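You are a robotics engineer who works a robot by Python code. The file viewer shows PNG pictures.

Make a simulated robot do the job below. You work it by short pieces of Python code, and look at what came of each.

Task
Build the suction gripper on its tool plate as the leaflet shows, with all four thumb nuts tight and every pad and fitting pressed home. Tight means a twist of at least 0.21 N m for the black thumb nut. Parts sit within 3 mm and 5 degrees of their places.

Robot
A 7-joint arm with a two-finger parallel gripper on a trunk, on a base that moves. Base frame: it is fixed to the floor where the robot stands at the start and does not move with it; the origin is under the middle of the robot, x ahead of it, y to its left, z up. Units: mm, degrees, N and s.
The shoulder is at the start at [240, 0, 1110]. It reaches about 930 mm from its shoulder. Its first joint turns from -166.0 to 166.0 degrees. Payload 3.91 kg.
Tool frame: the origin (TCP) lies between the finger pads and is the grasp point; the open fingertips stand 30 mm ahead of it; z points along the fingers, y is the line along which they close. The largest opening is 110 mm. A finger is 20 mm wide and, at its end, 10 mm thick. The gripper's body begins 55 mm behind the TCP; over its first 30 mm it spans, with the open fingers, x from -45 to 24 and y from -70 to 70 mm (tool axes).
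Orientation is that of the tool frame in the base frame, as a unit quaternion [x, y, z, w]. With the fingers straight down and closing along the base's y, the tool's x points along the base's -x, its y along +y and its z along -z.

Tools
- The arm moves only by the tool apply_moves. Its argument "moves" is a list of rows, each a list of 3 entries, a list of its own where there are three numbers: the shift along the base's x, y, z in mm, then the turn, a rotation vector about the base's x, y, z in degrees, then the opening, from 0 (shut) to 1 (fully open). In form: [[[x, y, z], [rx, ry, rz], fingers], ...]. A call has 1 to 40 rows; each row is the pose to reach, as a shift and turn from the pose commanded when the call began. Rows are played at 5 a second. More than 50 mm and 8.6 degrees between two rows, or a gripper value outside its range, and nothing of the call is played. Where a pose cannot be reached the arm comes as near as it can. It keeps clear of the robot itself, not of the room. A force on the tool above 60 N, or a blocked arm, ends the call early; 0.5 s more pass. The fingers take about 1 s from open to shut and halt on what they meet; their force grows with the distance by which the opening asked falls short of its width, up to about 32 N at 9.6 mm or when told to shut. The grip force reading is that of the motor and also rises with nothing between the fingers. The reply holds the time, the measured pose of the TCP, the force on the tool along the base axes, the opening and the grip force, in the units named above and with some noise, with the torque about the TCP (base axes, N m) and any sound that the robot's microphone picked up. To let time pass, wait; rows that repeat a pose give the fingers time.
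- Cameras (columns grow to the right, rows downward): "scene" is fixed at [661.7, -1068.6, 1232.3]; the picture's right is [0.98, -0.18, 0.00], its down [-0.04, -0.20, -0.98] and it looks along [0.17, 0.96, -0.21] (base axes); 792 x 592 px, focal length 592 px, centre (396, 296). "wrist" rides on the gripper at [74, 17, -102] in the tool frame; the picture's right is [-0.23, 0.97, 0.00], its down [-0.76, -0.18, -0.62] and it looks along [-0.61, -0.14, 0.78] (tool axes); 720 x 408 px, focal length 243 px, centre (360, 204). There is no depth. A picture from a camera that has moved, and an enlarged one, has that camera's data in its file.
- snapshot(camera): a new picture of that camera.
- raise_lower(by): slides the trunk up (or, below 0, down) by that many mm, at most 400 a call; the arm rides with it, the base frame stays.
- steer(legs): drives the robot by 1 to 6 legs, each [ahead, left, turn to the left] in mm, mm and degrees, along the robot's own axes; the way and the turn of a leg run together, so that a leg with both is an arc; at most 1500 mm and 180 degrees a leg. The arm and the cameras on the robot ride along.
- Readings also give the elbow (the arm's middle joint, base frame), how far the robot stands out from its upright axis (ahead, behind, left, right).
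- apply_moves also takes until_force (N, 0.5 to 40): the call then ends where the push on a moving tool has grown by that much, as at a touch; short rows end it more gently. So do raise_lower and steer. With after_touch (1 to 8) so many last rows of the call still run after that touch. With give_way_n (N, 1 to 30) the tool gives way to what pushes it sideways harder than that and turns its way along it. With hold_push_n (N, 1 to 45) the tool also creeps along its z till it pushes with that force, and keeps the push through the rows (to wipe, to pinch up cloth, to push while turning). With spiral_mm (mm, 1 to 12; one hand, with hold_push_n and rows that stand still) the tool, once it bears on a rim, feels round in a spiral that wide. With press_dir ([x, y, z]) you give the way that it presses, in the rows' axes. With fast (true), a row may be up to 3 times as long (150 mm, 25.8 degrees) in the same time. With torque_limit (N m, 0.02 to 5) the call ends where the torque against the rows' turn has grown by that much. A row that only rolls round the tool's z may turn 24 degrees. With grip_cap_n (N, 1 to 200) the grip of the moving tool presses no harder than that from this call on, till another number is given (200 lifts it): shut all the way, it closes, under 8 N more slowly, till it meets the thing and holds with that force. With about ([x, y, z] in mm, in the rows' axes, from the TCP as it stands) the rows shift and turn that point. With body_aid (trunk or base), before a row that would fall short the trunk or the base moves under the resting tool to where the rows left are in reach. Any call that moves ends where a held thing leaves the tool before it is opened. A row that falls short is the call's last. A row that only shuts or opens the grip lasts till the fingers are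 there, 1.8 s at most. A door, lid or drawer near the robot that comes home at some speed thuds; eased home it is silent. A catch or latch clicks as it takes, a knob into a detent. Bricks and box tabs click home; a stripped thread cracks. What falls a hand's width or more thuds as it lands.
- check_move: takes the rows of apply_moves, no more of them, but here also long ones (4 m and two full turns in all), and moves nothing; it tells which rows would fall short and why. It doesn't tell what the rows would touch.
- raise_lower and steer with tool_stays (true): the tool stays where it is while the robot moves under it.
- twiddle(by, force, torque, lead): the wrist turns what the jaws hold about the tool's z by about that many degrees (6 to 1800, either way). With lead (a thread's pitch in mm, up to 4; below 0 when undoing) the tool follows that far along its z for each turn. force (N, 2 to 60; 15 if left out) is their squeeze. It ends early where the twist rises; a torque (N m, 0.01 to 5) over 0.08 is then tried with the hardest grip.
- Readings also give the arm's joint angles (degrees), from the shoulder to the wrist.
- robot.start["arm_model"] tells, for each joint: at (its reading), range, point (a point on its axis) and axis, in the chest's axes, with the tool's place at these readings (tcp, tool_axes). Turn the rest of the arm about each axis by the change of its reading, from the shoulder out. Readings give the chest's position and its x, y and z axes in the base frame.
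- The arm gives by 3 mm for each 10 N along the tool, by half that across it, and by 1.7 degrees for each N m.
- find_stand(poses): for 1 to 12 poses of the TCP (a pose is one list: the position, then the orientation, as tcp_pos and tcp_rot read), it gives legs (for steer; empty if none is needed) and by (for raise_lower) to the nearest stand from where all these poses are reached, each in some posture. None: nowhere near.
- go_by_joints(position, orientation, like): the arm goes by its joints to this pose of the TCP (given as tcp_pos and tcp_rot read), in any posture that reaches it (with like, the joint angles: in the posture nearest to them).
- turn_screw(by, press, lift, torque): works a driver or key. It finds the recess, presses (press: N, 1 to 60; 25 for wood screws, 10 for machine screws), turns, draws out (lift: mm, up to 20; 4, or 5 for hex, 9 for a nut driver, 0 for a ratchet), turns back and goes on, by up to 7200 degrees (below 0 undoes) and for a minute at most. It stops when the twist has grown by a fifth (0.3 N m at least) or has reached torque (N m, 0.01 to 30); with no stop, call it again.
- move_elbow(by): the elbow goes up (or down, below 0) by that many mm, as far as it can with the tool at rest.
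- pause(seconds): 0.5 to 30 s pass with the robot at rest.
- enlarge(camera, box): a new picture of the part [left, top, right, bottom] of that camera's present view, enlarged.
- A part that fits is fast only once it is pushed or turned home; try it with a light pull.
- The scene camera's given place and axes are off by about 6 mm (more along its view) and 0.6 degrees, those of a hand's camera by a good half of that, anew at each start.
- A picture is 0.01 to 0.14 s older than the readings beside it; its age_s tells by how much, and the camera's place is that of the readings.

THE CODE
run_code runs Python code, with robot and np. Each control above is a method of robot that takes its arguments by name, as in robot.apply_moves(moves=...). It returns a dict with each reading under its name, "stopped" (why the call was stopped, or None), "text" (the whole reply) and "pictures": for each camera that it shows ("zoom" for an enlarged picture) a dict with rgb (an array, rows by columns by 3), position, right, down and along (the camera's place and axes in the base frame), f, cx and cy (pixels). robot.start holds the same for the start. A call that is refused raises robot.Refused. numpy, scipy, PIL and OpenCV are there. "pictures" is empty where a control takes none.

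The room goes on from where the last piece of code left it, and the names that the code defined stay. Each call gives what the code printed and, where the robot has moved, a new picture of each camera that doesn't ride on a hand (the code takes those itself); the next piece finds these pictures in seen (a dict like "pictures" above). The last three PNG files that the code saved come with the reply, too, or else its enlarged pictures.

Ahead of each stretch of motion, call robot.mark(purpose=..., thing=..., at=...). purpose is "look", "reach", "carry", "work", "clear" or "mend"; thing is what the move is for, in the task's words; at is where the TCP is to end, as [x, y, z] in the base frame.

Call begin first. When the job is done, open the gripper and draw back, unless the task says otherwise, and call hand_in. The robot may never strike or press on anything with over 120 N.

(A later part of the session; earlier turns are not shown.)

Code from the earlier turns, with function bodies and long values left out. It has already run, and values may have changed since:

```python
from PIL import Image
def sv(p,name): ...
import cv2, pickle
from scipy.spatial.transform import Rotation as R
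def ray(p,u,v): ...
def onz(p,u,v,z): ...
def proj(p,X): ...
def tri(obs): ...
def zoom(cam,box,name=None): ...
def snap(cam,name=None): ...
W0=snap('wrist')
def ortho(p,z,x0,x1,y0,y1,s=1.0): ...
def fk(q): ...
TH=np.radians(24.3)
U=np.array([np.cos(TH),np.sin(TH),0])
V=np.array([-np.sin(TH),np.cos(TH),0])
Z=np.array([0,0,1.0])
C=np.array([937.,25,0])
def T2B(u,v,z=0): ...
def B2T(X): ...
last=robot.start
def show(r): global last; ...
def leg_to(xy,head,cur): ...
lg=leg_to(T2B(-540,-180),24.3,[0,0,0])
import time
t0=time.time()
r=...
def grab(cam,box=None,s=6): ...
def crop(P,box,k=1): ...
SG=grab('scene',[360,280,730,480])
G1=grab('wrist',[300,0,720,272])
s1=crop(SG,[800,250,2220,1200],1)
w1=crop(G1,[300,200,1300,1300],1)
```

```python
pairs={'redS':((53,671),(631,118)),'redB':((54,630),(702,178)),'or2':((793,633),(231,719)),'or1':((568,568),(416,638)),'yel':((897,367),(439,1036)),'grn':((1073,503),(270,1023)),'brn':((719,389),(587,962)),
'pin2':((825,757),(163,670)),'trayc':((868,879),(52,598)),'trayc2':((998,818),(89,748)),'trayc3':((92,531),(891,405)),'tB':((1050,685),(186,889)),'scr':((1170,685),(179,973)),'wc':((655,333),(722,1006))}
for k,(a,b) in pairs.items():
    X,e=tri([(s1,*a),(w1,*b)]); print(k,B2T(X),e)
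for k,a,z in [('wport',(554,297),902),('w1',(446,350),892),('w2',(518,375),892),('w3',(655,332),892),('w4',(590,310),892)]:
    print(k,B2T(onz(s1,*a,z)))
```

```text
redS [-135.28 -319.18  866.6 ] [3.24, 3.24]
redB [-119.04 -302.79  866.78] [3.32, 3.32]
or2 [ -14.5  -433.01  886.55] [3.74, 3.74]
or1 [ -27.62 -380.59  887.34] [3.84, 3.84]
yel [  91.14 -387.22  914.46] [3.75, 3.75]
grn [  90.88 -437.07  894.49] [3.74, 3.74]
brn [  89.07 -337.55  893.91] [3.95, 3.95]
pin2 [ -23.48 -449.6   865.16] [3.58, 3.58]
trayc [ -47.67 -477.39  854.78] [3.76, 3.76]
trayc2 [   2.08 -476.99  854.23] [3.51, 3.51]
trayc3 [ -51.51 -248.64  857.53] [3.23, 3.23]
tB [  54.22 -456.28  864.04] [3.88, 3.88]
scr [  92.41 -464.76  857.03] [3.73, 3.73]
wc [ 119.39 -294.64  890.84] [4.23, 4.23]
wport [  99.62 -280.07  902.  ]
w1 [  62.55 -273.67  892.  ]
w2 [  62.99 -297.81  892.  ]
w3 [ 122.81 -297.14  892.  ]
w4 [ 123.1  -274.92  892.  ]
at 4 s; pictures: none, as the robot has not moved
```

```python
from scipy.interpolate import splprep, splev
def Rdown(phi): return R.from_euler('z',phi+24.3,degrees=True)*R.from_matrix(np.diag([-1.,1,-1]))
def phi_of(Rr):
    x=Rr.as_matrix()[:,0]; return (np.degrees(np.arctan2(-x[1],-x[0]))-24.3+180)%360-180
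cmd={'p':np.array(last['tcp_pos'],float),'R':R.from_quat(last['tcp_rot']),'g':1.0}
def sync(r=None):
    r=r or last
    cmd['p']=np.array(r['tcp_pos'],float);cmd['R']=R.from_quat(r['tcp_rot'])
def path_pts(pts,rad=40):
    # polyline with rounded corners
    pts=[np.array(p,float) for p in pts]; out=[pts[0]]
    for i in range(1,len(pts)-1):
        a,b,c=pts[i-1],pts[i],pts[i+1]
        la,lc=np.linalg.norm(b-a),np.linalg.norm(c-b)
        ra=min(rad,la*(0.5 if i>1 else 0.6));rc=min(rad,lc*(0.5 if i<len(pts)-2 else 0.6))
        p0=b+(a-b)/max(la,1e-9)*ra;p2=b+(c-b)/max(lc,1e-9)*rc
        for t in np.linspace(0,1,20): out.append((1-t)**2*p0+2*t*(1-t)*b+t*t*p2)
    out.append(pts[-1]); return np.array(out)
def plan(way,phi=None,g=None,step=42,rad=45,turn=(0,1),gr=(0,1),Rt=None,dphi=None,nmin=1):
    pts=path_pts([cmd['p']]+[T2B(*w) for w in way],rad)
    s=np.r_[0,np.cumsum(np.linalg.norm(np.diff(pts,axis=0),axis=1))]; L=s[-1]
    if Rt is None: Rt=cmd['R'] if phi is None else Rdown(phi)
    rv=(Rt*cmd['R'].inv()).as_rotvec()
    if dphi is not None: # turn the long way round if asked
        tilt=(R.from_euler('z',-dphi,degrees=True)*Rt*cmd['R'].inv()).as_rotvec()
    g0=cmd['g']; g1=g0 if g is None else g
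    for n in range(nmin,41):
        t=np.arange(1,n+1)/n
        ramp=min(0.5,1.5/n); vmax=1/(1-ramp)
        e=np.where(t<ramp,vmax*t*t/(2*ramp),np.where(t>1-ramp,1-vmax*(1-t)**2/(2*ramp),vmax*(t-ramp/2)))
        P=np.stack([np.interp(e*L,s,pts[:,k]) for k in range(3)],1)-cmd['p']
        a=np.clip((e-turn[0])/(turn[1]-turn[0]),0,1); b=np.clip((e-gr[0])/(gr[1]-gr[0]),0,1)
        if dphi is None: RV=np.degrees(a[:,None]*rv)
        else: RV=np.array([(R.from_euler('z',dphi*x,degrees=True)*R.from_rotvec(tilt*x)).as_rotvec(degrees=True) for x in a])
        RR=R.from_rotvec(np.vstack([np.zeros(3),RV]),degrees=True)
        dr=np.degrees((RR[1:]*RR[:-1].inv()).magnitude()).max()
        if np.linalg.norm(np.diff(np.vstack([np.zeros(3),P]),axis=0),axis=1).max()<=step and dr<=8.3: break
    else: raise ValueError('too long')
    return [[[round(float(x),2) for x in P[i]],[round(float(x),3) for x in RV[i]],round(float(g0+(g1-g0)*b[i]),4)] for i in range(n)]
def play(rows,check=True,**kw):
    if check:
        t=robot.check_move(moves=rows)['text']
        if 'every row' not in t: print('CHECK:',t); return None
    r=robot.apply_moves(moves=rows,**kw); show(r)
    cmd['g']=rows[-1][2]
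    if r['stopped'] or any(k in kw for k in ('hold_push_n','give_way_n')):
        sync(r); print(r['text'].split('tcp_pos')[0] if r['stopped'] is None else '')
    else:
        cmd['p']=cmd['p']+np.array(rows[-1][0]); cmd['R']=R.from_rotvec(rows[-1][1],degrees=True)*cmd['R']
        print(' meas-cmd',np.array(r['tcp_pos'])-cmd['p'],(R.from_quat(r['tcp_rot'])*cmd['R'].inv()).as_rotvec(degrees=True))
    for k in r:
        if 'sound' in k or 'heard' in k: print(k,r[k])
    return r
def go(way,phi=None,g=None,opts={},**kw): return play(plan(way,phi,g,**kw),**opts)
def mark(purpose,thing,uvz): robot.mark(purpose=purpose,thing=thing,at=[round(float(x),1) for x in T2B(*uvz)])
mark('reach','white block',(89,-287,905))
r=go([(70,-290,1030)],phi=0,g=0.55)
print(r['text']); print(r['pictures'].keys())
G2=grab('wrist'); sv(crop(G2,[0,0,4320,1632],1/3),'a.png')
def cam_in_tool(P):
    Rm=R.from_quat(P['rot']).as_matrix(); return Rm.T@(P['position']-P['tcp']),Rm.T@P['right']*100,Rm.T@P['along']*100
print(cam_in_tool(G1),cam_in_tool(G2))
```

```text
t 6.7 stop None tcp [1121.2 -211.1 1030.1] uvz [  70.72 -290.98 1030.1 ] F [0.2, 0.6, 0.6] T [-0.01, -0.03, 0.0] w 65.9 gf 0.0 q [-45.9, 98.7, 74.2, 123.0, 73.8, 98.4, 100.8]
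 meas-cmd [ 1.06 -0.6   0.1 ] [ 0.06  0.25 -0.06]
time: 6.7
tcp_pos: [1121.2, -211.1, 1030.1]
tcp_rot: [-0.21, 0.978, 0.001, -0.002]
force: [0.2, 0.6, 0.6]
torque: [-0.01, -0.03, 0.0]
grip_width: 65.9
grasp_force: 0.0
joint angles: [-45.9, 98.7, 74.2, 123.0, 73.8, 98.4, 100.8]
elbow: [891.0, 58.4, 1177.2]
joints allow a turn about the tool's z of: [70.0, -280.0]
trunk travel left (down, up): [-625.0, 57.0]
robot x, y, heading: [521.4, -365.1, 24.5]
stands out: [654.0, 340.0, 340.0, 340.0]
chest position: [649.9, -305.5, 1110.5]
chest axes: [[0.9095, 0.4157, -0.0001], [-0.4157, 0.9095, -0.0001], [0.0, 0.0001, 1.0]]
dict_keys([])
(array([  72.88,   16.65, -101.1 ]), array([-22.9 ,  97.34,   0.16]), array([-60.61, -14.39,  78.23])) (array([  73.22,   15.54, -102.7 ]), array([-22.62,  97.41,  -0.07]), array([-60.98, -14.11,  77.99]))
at 7 s; pictures: scene, a.png
```

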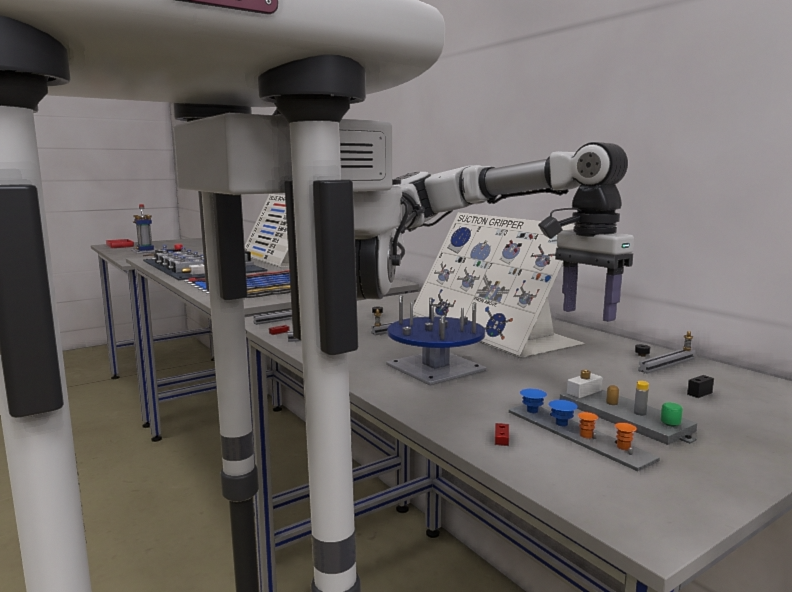

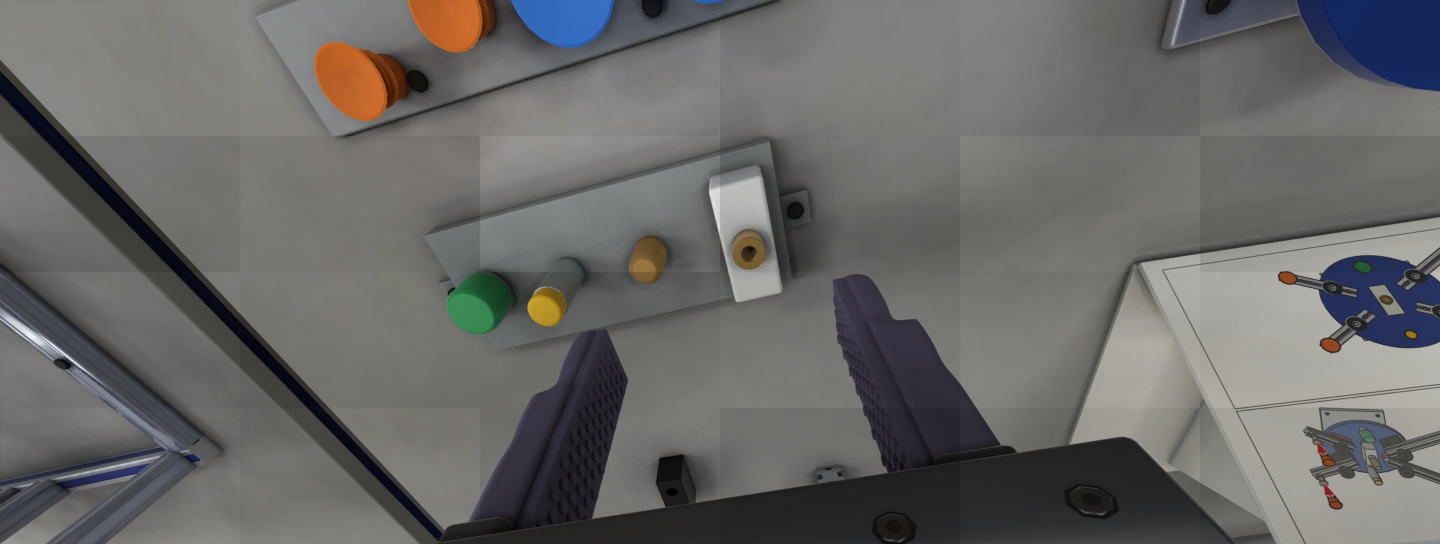

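```python
samples=[G1,G2]
c1=crop(G2,[1200,350,2800,1250],1); sv(c1,'a.png')
c2=crop(G2,[2050,440,2500,950],2); sv(c2,'b.png')
print(robot.check_move(moves=[[[0,0,-10],[0,0,0],0.5]]))
```

```text
{'stopped': None, 'text': 'every row is in reach', 'every row is in reach': '', 'pictures': {}}
at 7 s; pictures: scene, a.png, b.png
```

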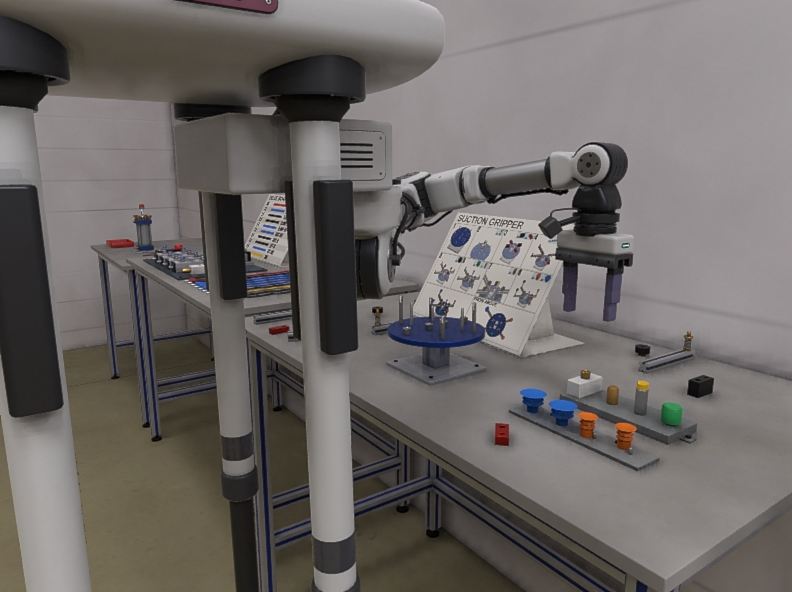

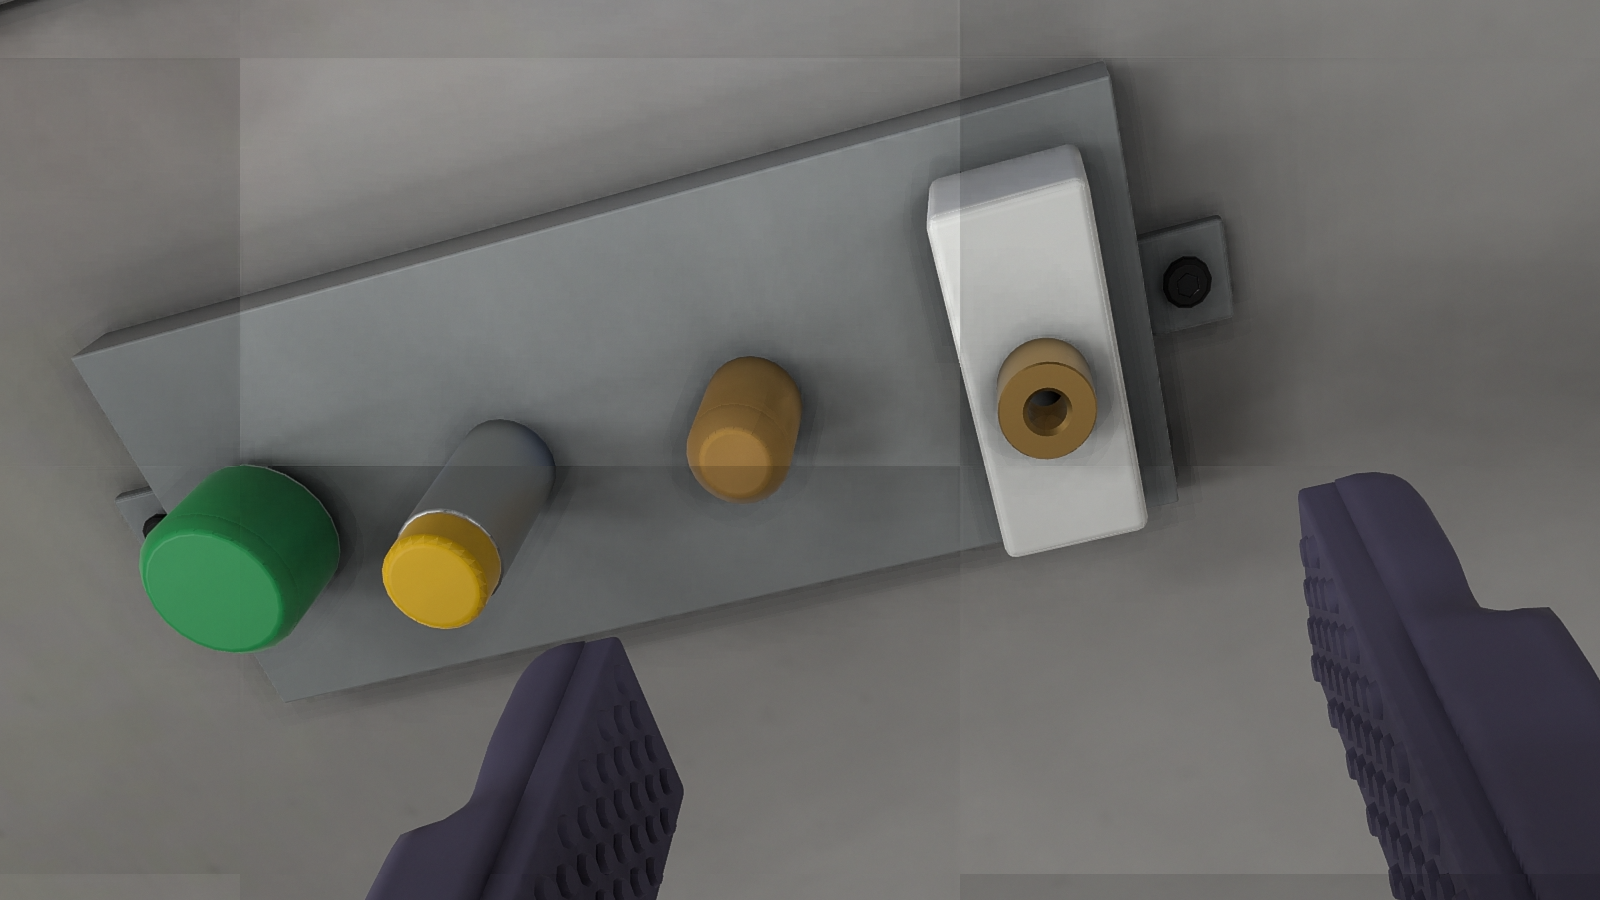

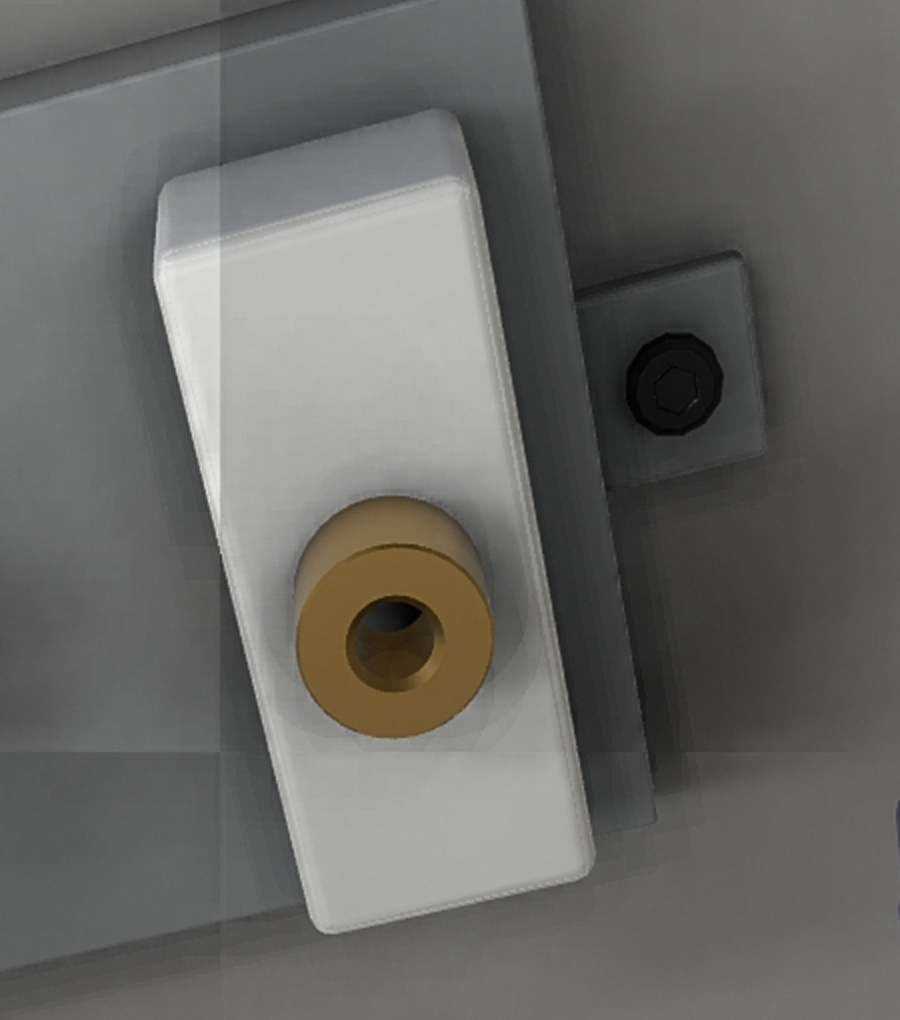

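```python
pr={'yel':((439,1036),(436,581)),'grn':((270,1023),(213,589)),'brn':((587,962),(736,461)),'tB':((186,889),(73,357)),'tBlow':((183,870),(106,333)),'tBfar':((222,1057),(286,701)),'wc':((720,1007),(1009,557))}
for k,(a,b) in pr.items():
    X,e=tri([(w1,*a),(c1,*b)]); print(k,B2T(X),e)
def in_tool(P,Xc=None):
    Rm=R.from_quat(P['rot']).as_matrix()
    Q=dict(P);Q.update(position=Rm.T@(P['position']-P['tcp']),right=Rm.T@P['right'],down=Rm.T@P['down'],along=Rm.T@P['along']);return Q
for q in [(617,637),(684,792),(1299,491)]: print(onz(in_tool(c1),*q,30))
for q in [(640,588),(639,765)]: print(onz(in_tool(w1),*q,30))
for z in [886,890]:
  print([B2T(onz(c2,*q,z)) for q in [(156,262),(472,180),(595,876),(314,938)]], B2T(onz(c2,395,643,z+12)))
```

```text
yel [  87.38 -384.84  914.61] [0.07, 0.07]
grn [  87.63 -434.65  894.41] [0.23, 0.23]
brn [  86.58 -335.03  893.18] [0.37, 0.37]
tB [  50.41 -453.67  865.23] [0.34, 0.34]
tBlow [  50.68 -453.69  852.6 ] [0.14, 0.14]
tBfar [ 126.19 -453.87  862.9 ] [1.3, 1.3]
wc [ 115.49 -293.2   891.84] [0.4, 0.4]
[  8.08 -35.88  30.  ]
[-12.1  -35.85  30.  ]
[ 8.2  34.12 30.  ]
[ 9.42 56.84 30.  ]
[-9.51 56.97 30.  ]
[array([  58.49, -294.39,  886.  ]), array([  58.26, -268.74,  886.  ]), array([ 118.84, -268.09,  886.  ]), array([ 119.01, -294.33,  886.  ])] [  88.73 -281.42  898.  ]
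[array([  57.51, -294.09,  890.  ]), array([  57.28, -268.85,  890.  ]), array([ 116.88, -268.21,  890.  ]), array([ 117.05, -294.02,  890.  ])] [  87.18 -281.32  902.  ]
at 7 s; pictures: none, as the robot has not moved
```

```python
CS=[]
def addsample():
    p=robot.snapshot(camera='wrist')['pictures']['wrist']
    Rc=R.from_matrix(np.stack([p['right'],p['down'],p['along']],1)); Rm=R.from_quat(last['tcp_rot'])
    CS.append((Rm.inv().apply(p['position']-np.array(last['tcp_pos'])),Rm.inv()*Rc)); return p
for P in [dict(W0,tcp=np.array(robot.start['tcp_pos']),rot=robot.start['tcp_rot']),G1,G2]:
    Rc=R.from_matrix(np.stack([P['right'],P['down'],P['along']],1)); Rm=R.from_quat(P['rot'])
    CS.append((Rm.inv().apply(P['position']-P['tcp']),Rm.inv()*Rc))
def XC(): return np.mean([c[0] for c in CS],0),R.concatenate([c[1] for c in CS]).mean()
def tool_from(P):
    c,Rx=XC(); Rc=R.from_matrix(np.stack([P['right'],P['down'],P['along']],1)); Rt=Rc*Rx.inv()
    return np.array(P['position'])-Rt.apply(c),Rt
def now():
    p,Rt=tool_from(robot.snapshot(camera='wrist')['pictures']['wrist']); return p,Rt
def tilt_of(Rt):
    z=Rt.as_matrix()[:,2]; return np.degrees([z@U,z@V])
def state():
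    p,Rt=now(); print(' est uvz',B2T(p),'phi %.2f'%phi_of(Rt),'tilt',tilt_of(Rt)); return p,Rt
def csync():
    cmd['p'],cmd['R']=state()
print(B2T(cmd['p'])); csync()
rows=plan([(87.2,-281.5,950),(87.2,-281.5,899)],phi=0.3,g=0.4,step=35,gr=(0,0.6))
r=play(rows); addsample(); state()
G3=grab('wrist',[240,68,480,272]); sv(G3,'a.png')
```

```text
[  70. -290. 1030.]
 est uvz [  70.73 -291.96 1031.13] phi 0.03 tilt [0.01 0.21]
t 8.3 stop None tcp [1132.2 -195.5  897.1] uvz [  87.17 -281.29  897.1 ] F [-0.8, 0.4, 0.2] T [0.03, -0.01, -0.02] w 43.9 gf 0.0 q [-47.7, 89.6, 90.9, 124.7, 90.9, 89.2, 103.4]
 meas-cmd [-0.12  0.17 -1.9 ] [-0.09 -0.14 -0.47]
 est uvz [  85.72 -280.88  896.78] phi -0.01 tilt [ 0.05 -0.13]
at 8 s; pictures: scene, a.png
```

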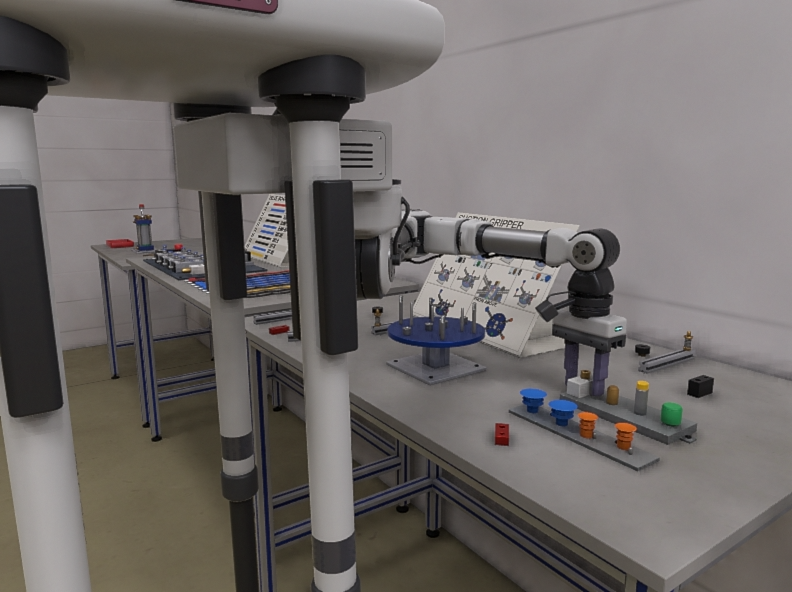

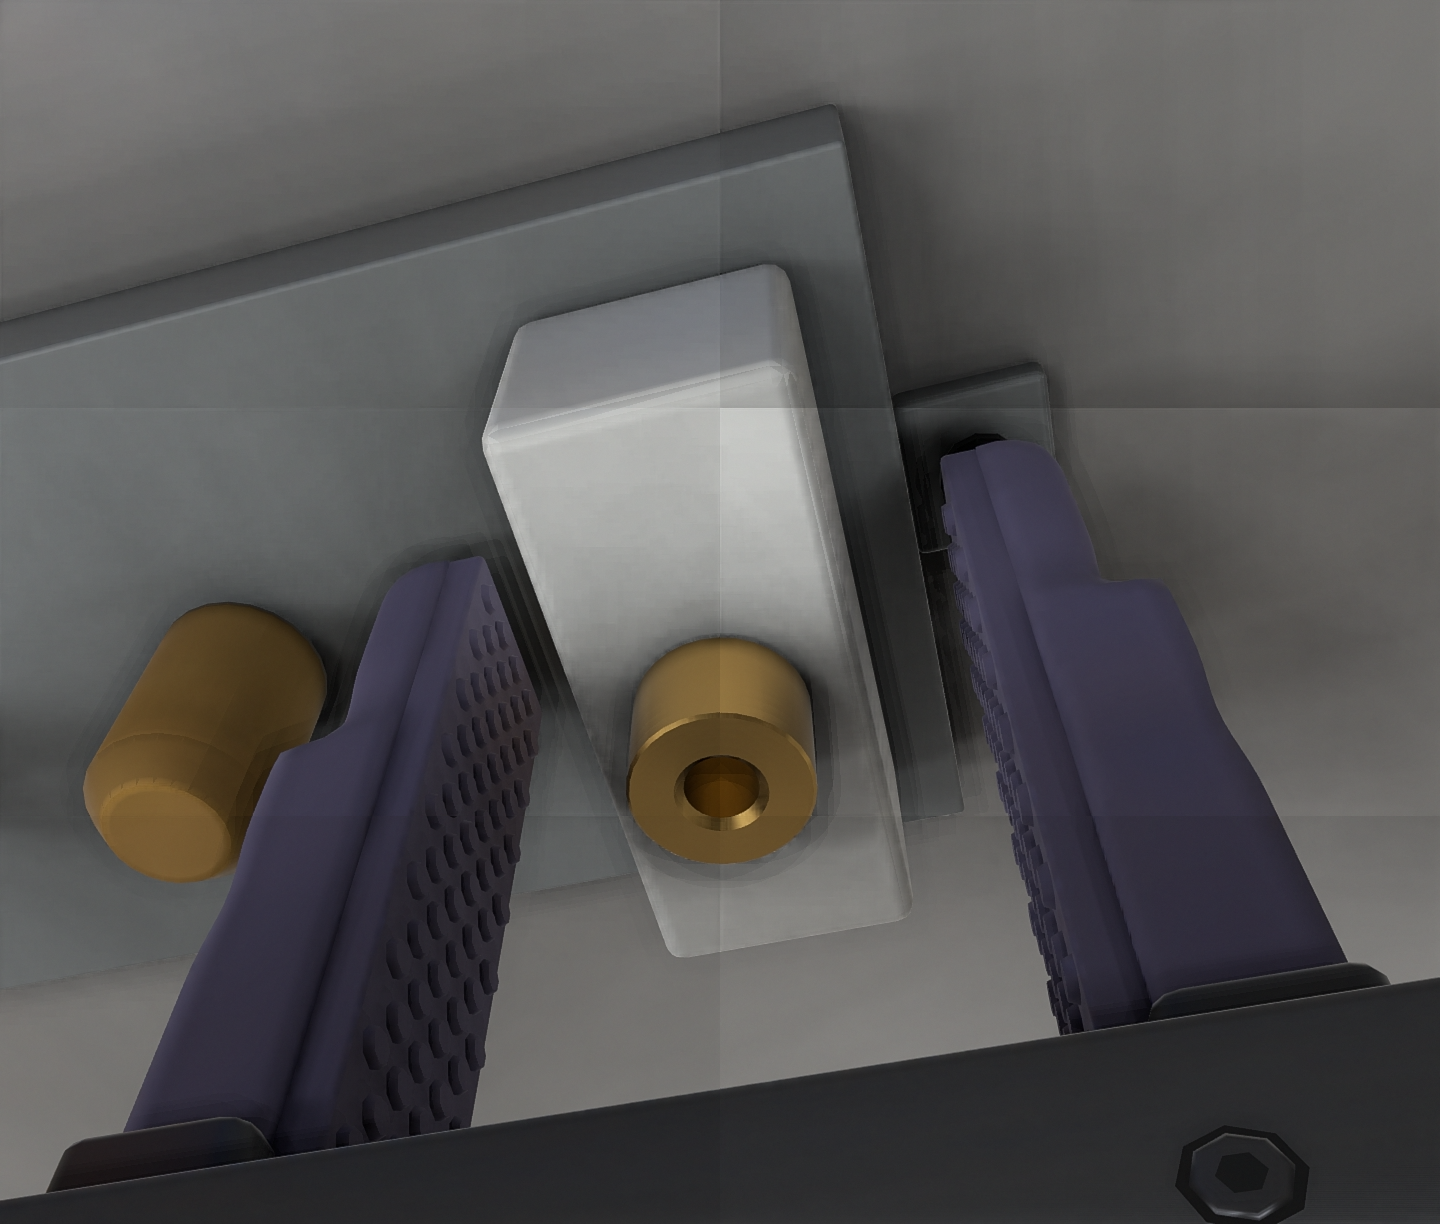

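```python
def in_tool(P):
    p,Rt=tool_from(P); Rm=Rt.as_matrix()
    Q=dict(P);Q.update(position=Rm.T@(P['position']-p),right=Rm.T@P['right'],down=Rm.T@P['down'],along=Rm.T@P['along']);return Q
g3=in_tool(G3)
print([onz(g3,*q,30) for q in [(483,557),(941,457)]])
print(tri([(G3,722,792),(c2,395,643)]),B2T(tri([(G3,722,792),(c2,395,643)])[0]))
print([onz(g3,*q,7) for q in [(480,438),(797,366),(914,917),(672,960)]])
def grip(g,**kw):
    r=robot.apply_moves(moves=[[[0,0,0],[0,0,0],g]],**kw); cmd['g']=g; show(r); return r
r=grip(0); addsample(); state()
```

```text
[array([  9.17, -22.97,  30.  ]), array([ 9.45, 23.72, 30.  ])]
(array([1134.29, -194.98,  896.3 ]), [0.24, 0.24]) [  89.28 -281.68  896.3 ]
[array([ 30.45, -12.83,   7.  ]), array([30.51, 12.76,  7.  ]), array([-28.27,  13.16,   7.  ]), array([-28.6 , -12.17,   7.  ])]
t 9.3 stop None tcp [1132.2 -195.5  897.3] uvz [  87.17 -281.29  897.3 ] F [0.0, -0.2, 0.8] T [0.0, -0.02, -0.02] w 25.0 gf 32.1 q [-47.7, 89.6, 90.9, 124.7, 90.8, 89.2, 103.0]
 est uvz [  86.37 -280.69  897.66] phi 0.35 tilt [ 0.01 -0.16]
at 9 s; pictures: scene
```

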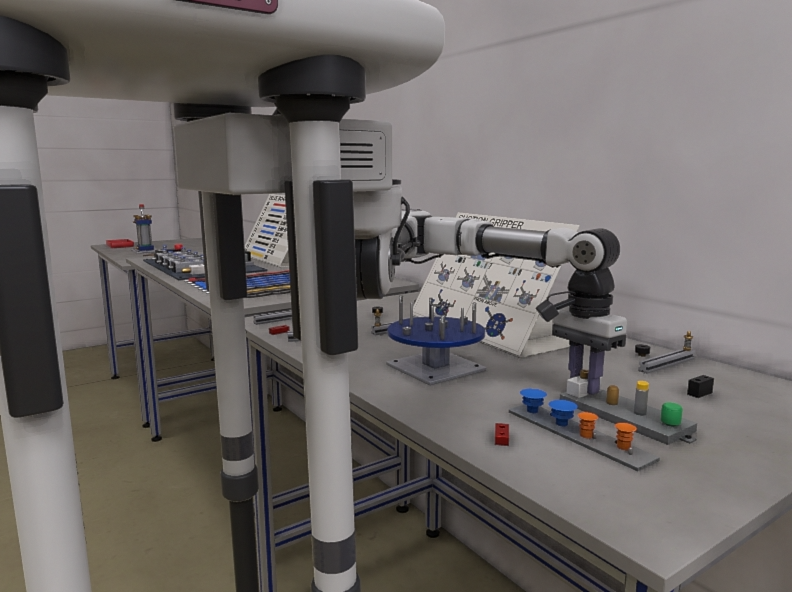

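```python
c,Rx=XC()
for a,b in CS: print(a,(b*Rx.inv()).as_rotvec(degrees=True))
print(G3['position'],G3['right']*100,G3['along']*100)
p=snap('wrist');print(p['position'],p['right']*100,p['along']*100,last['tcp_rot'],G3['rot'])
G4=grab('wrist',[240,68,480,272]); sv(G4,'a.png')
```

```text
[  72.4    18.   -101.94] [0.02 0.16 0.09]
[  72.88   16.65 -101.1 ] [0.01 0.03 0.14]
[  73.22   15.54 -102.7 ] [-0.06 -0.21 -0.02]
[  74.75   16.98 -101.56] [-0.02  0.05 -0.15]
[  74.4    17.56 -102.2 ] [ 0.04 -0.03 -0.06]
[1056.8 -210.4  998.5] [-19.39  98.1   -0.31] [ 61.29  11.87 -78.12]
[1057.2 -210.3  999.5] [-20.03  97.97  -0.39] [ 61.19  12.21 -78.15] [-0.213, 0.977, -0.001, 0.0] [-0.21  0.98 -0.    0.  ]
at 9 s; pictures: a.png
```

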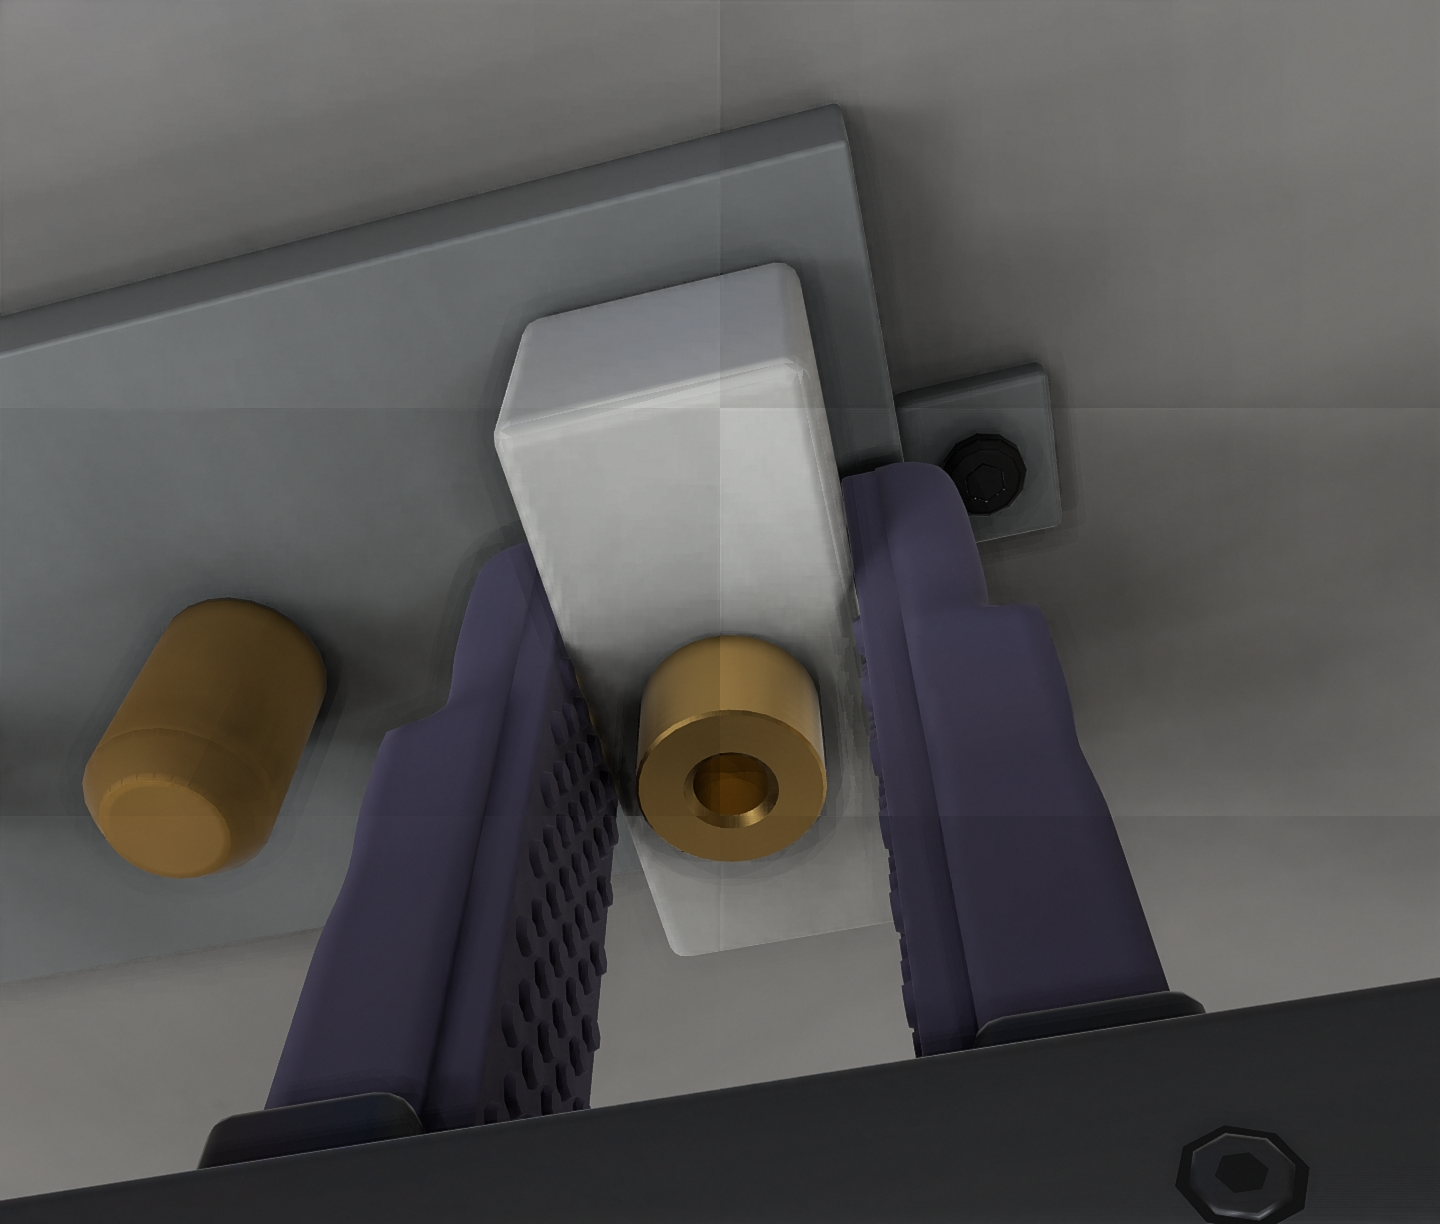

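```python
mark('carry','white block',(0,0,970))
r=robot.raise_lower(by=50); show(r); addsample(); state(); print(r['elbow'],r['trunk travel left (down, up)'])
sync()
```

```text
t 10.5 stop None tcp [1132.7 -196.7  948.6] uvz [  87.13 -282.59  948.6 ] F [0.2, -0.4, -0.7] T [-0.02, -0.03, 0.02] w 25.0 gf 32.2 q [-47.7, 90.0, 90.7, 124.7, 90.4, 89.2, 102.9]
 est uvz [  87.24 -282.34  948.03] phi 0.30 tilt [ 0.04 -0.13]
[885.3, 67.6, 1155.4] [-675.0, 7.0]
at 10 s; pictures: scene
```

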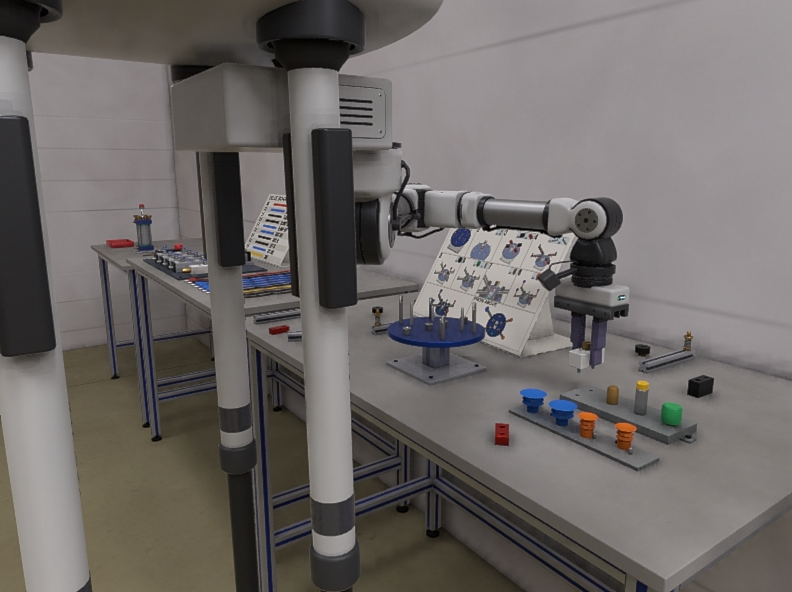

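```python
r=go([(87,-281,1010),(-5,-130,1055)],phi=0,rad=70); addsample(); state(); print(r['elbow'])
G5=grab('wrist',[240,0,720,272]); sv(crop(G5,[0,0,2880,1632],0.55),'a.png')
S5=grab('scene',[450,230,580,326]); sv(S5,'b.png')
```

```text
t 12.2 stop None tcp [ 983.5  -95.4 1052.8] uvz [  -7.17 -128.87 1052.8 ] F [0.8, -0.1, -0.8] T [0.01, -0.02, 0.01] w 25.0 gf 32.1 q [-81.0, 95.5, 72.2, 140.1, 72.7, 96.8, 119.4]
 meas-cmd [-2.44  0.14 -2.2 ] [-0.11 -0.02 -0.17]
 est uvz [  -7.07 -128.54 1052.1 ] phi -0.23 tilt [-0.06 -0.12]
[677.2, 90.3, 1203.3]
at 12 s; pictures: scene, a.png, b.png
```

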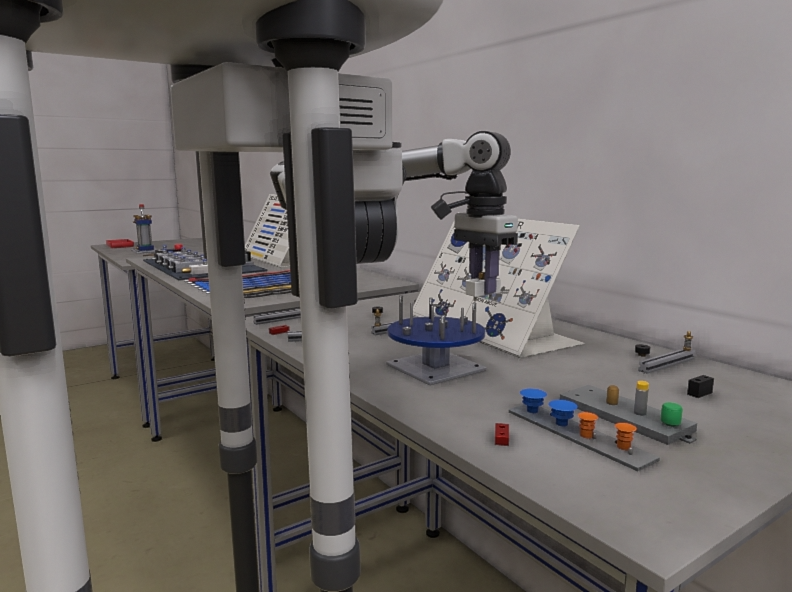

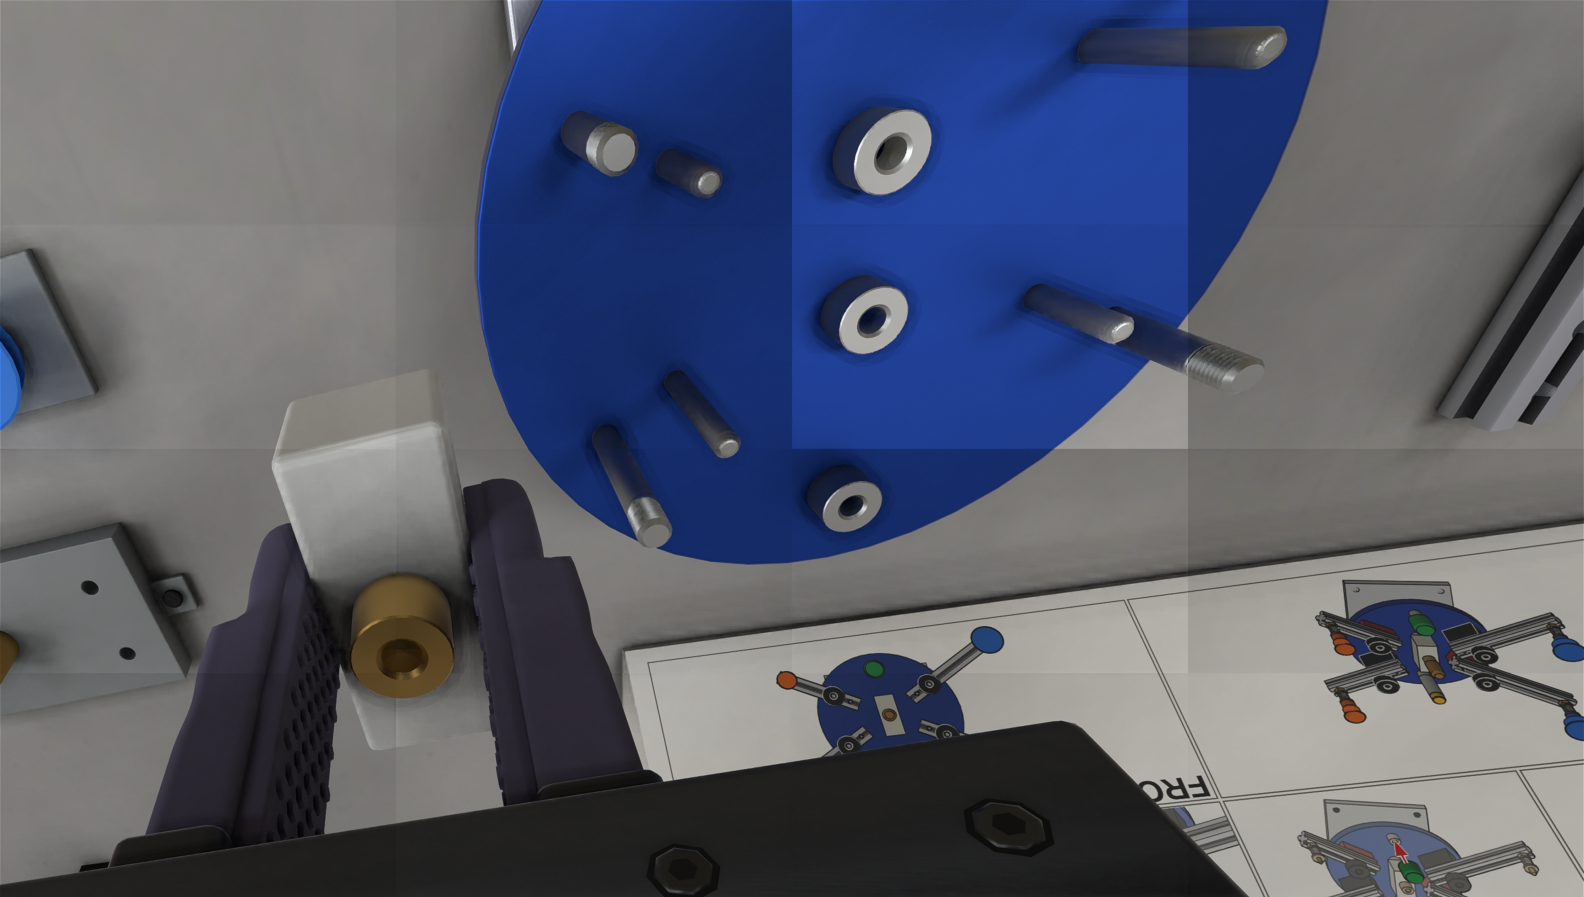

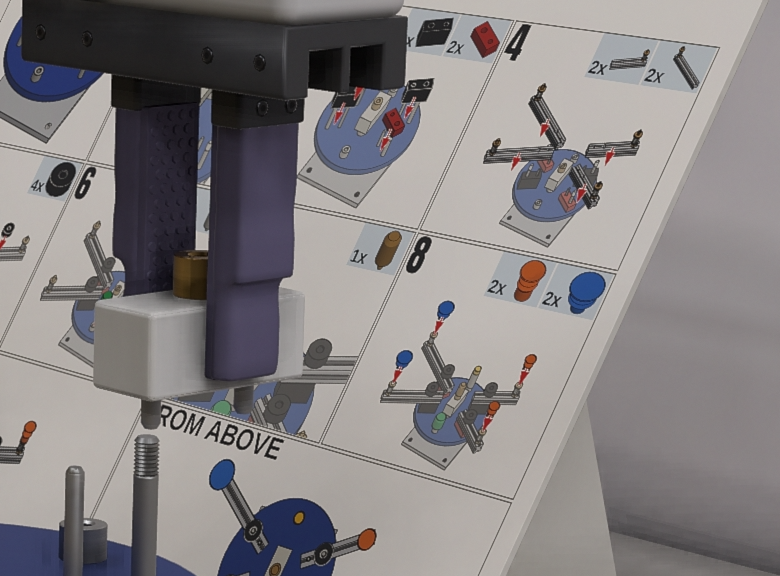

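```python
from scipy.optimize import least_squares
from scipy.ndimage import map_coordinates
def prep(P):
    if 'fl' not in P: P['fl']=cv2.GaussianBlur(P['rgb'].astype(np.float32),(0,0),0.8)
    return P['fl']
def edge_search(P,uv,n,w):
    im=prep(P); ts=np.arange(-w-1,w+1.01,0.25)
    pts=uv[:,None,:]+ts[None,:,None]*n[:,None,:]-0.5
    x0=int(max(0,pts[...,0].min()-3));y0=int(max(0,pts[...,1].min()-3));x1=int(max(x0+2,pts[...,0].max()+4));y1=int(max(y0+2,pts[...,1].max()+4))
    sub=im[y0:y1,x0:x1]
    if sub.size==0: return np.zeros(len(uv)),np.zeros(len(uv))
    pr=np.stack([map_coordinates(sub[...,c],[pts[...,1]-y0,pts[...,0]-x0],order=1,mode='nearest') for c in range(3)],-1)
    g=np.linalg.norm(pr[:,8:]-pr[:,:-8],axis=-1); tt=ts[4:-4]
    gw=g*np.exp(-0.5*(tt/(w*1.0))**2)
    i=gw.argmax(1); 
    # climb to the local top of g, then centroid
    off=np.zeros(len(uv));st=np.zeros(len(uv))
    for k in range(len(uv)):
        a=max(0,i[k]-4);b=min(len(tt),i[k]+5); j=a+g[k,a:b].argmax(); a=max(0,j-4);b=min(len(tt),j+5)
        ww=np.maximum(g[k,a:b]-0.7*g[k,j],0); off[k]=(ww@tt[a:b])/max(ww.sum(),1e-9); st[k]=g[k,j]
    ok=(uv[:,0]>2)&(uv[:,1]>2)&(uv[:,0]<im.shape[1]-2)&(uv[:,1]<im.shape[0]-2)
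    return off,st*ok
def fit_model(P,model,x0,ws=(8,5,3,2),minst=6,prior=None):
    # model(x)-> list of (n,3) polylines
    x=np.array(x0,float)
    for w in ws:
        cur=[proj(P,c) for c in model(x)]
        N=[]
        for c in cur:
            t=np.gradient(c,axis=0); t/=np.linalg.norm(t,axis=1)[:,None]; N.append(np.stack([t[:,1],-t[:,0]],1))
        uv=np.vstack(cur);N=np.vstack(N)
        off,st=edge_search(P,uv,N,w); tgt=uv+off[:,None]*N; wt=(st>minst)*np.minimum(1,st/25)**0.5
        def res(y):
            e=((np.vstack([proj(P,c) for c in model(y)])-tgt)*N).sum(1)*wt
            return e if prior is None else np.r_[e,prior(y)]
        s=least_squares(res,x,loss='cauchy',f_scale=max(0.4,w/6)); x=s.x
    e=s.fun[:len(wt)][wt>0]/wt[wt>0]
    return x,dict(med=float(np.median(np.abs(e))) if len(e) else 9,inl=float((np.abs(e)<0.8).sum()/len(wt)))
def circ(c,r,a0=0,a1=360,n=48,ex=(1,0,0),ey=(0,1,0)):
    a=np.radians(np.linspace(a0,a1,n)); return np.array(c,float)+r*(np.cos(a)[:,None]*np.array(ex)+np.sin(a)[:,None]*np.array(ey))
def seg(a,b,n=20,m=0.0): t=np.linspace(m,1-m,n)[:,None]; return np.array(a,float)*(1-t)+np.array(b,float)*t
def fit_circ(P,px,z,r,ws=(6,4,2.5,2),a=(0,360)):
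    c=onz(P,*px,z); m=lambda x:[circ((x[0],x[1],z),x[2],*a)]
    x,q=fit_model(P,m,[c[0],c[1],r],ws); X=np.array([x[0],x[1],z])
    return dict(X=X,r=x[2],px=proj(P,X),curves=m(x),**q)
def overlay(P,curves,box=None,k=1,pad=40,col=(255,40,40)):
    if box is None:
        uv=np.vstack([proj(P,c) for c in curves]); box=[uv[:,0].min()-pad,uv[:,1].min()-pad,uv[:,0].max()+pad,uv[:,1].max()+pad]
    Q=crop(P,box,k); im=Q['rgb'].copy()
    for c in curves:
        for u in proj(Q,c):
            cv2.circle(im,(int(round((u[0]-0.5)*16)),int(round((u[1]-0.5)*16))),12,col,-1,cv2.LINE_AA,4)
    return im
def tiles(ims,name,size=260,cols=6):
    rows=(len(ims)+cols-1)//cols; out=np.zeros((rows*size,min(cols,len(ims))*size,3),np.uint8)
    for i,im in enumerate(ims):
        im=im[:size,:size]; out[(i//cols)*size:(i//cols)*size+im.shape[0],(i%cols)*size:(i%cols)*size+im.shape[1]]=im
    Image.fromarray(out).save(name)
def tile_at(P,curves,px,half,size=260): return overlay(P,curves,[px[0]-half,px[1]-half,px[0]+half,px[1]+half],size/(2*half))
sp=crop(SG,[150,40,800,420],2.4); sv(sp,'a.png')
g5=crop(G5,[0,0,2880,1632],0.55)
a5={'sN':(893,152),'sF':(873,319),'sY':(852,506),'NRs':(616,152),'NRp':(709,182),'FRp':(729,445),'FRs':(654,531),'FLp':(1123,327),'FLs':(1247,376),'NLp':(1270,46)}
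sc=1/0.55
for k,v in a5.items(): print(k,[B2T(onz(g5,*v,z))[:2] for z in (930,960,980)])
```

```text
sN [array([-32.79,  -3.11]), array([-39.17, -17.57]), array([-43.42, -27.2 ])]
sF [array([ 5.37, -2.86]), array([ -6.13, -17.35]), array([-13.79, -27.01])]
sY [array([61.07, -2.08]), array([ 42.11, -16.68]), array([ 29.47, -26.41])]
NRs [array([-47.76, -66.36]), array([-52.14, -72.34]), array([-55.05, -76.32])]
NRp [array([-36.5 , -45.08]), array([-42.38, -53.91]), array([-46.3 , -59.79])]
FRp [array([ 32.41, -39.03]), array([ 17.29, -48.67]), array([  7.21, -55.1 ])]
FRs [array([ 55.96, -61.22]), array([ 37.68, -67.89]), array([ 25.5 , -72.33])]
FLp [array([22.68, 61.73]), array([ 8.87, 38.58]), array([-0.34, 23.15])]
FLs [array([44.6 , 98.85]), array([27.85, 70.73]), array([16.68, 51.98])]
NLp [array([-34.56,  74.37]), array([-40.7 ,  49.53]), array([-44.79,  32.97])]
at 12 s; pictures: a.png
```

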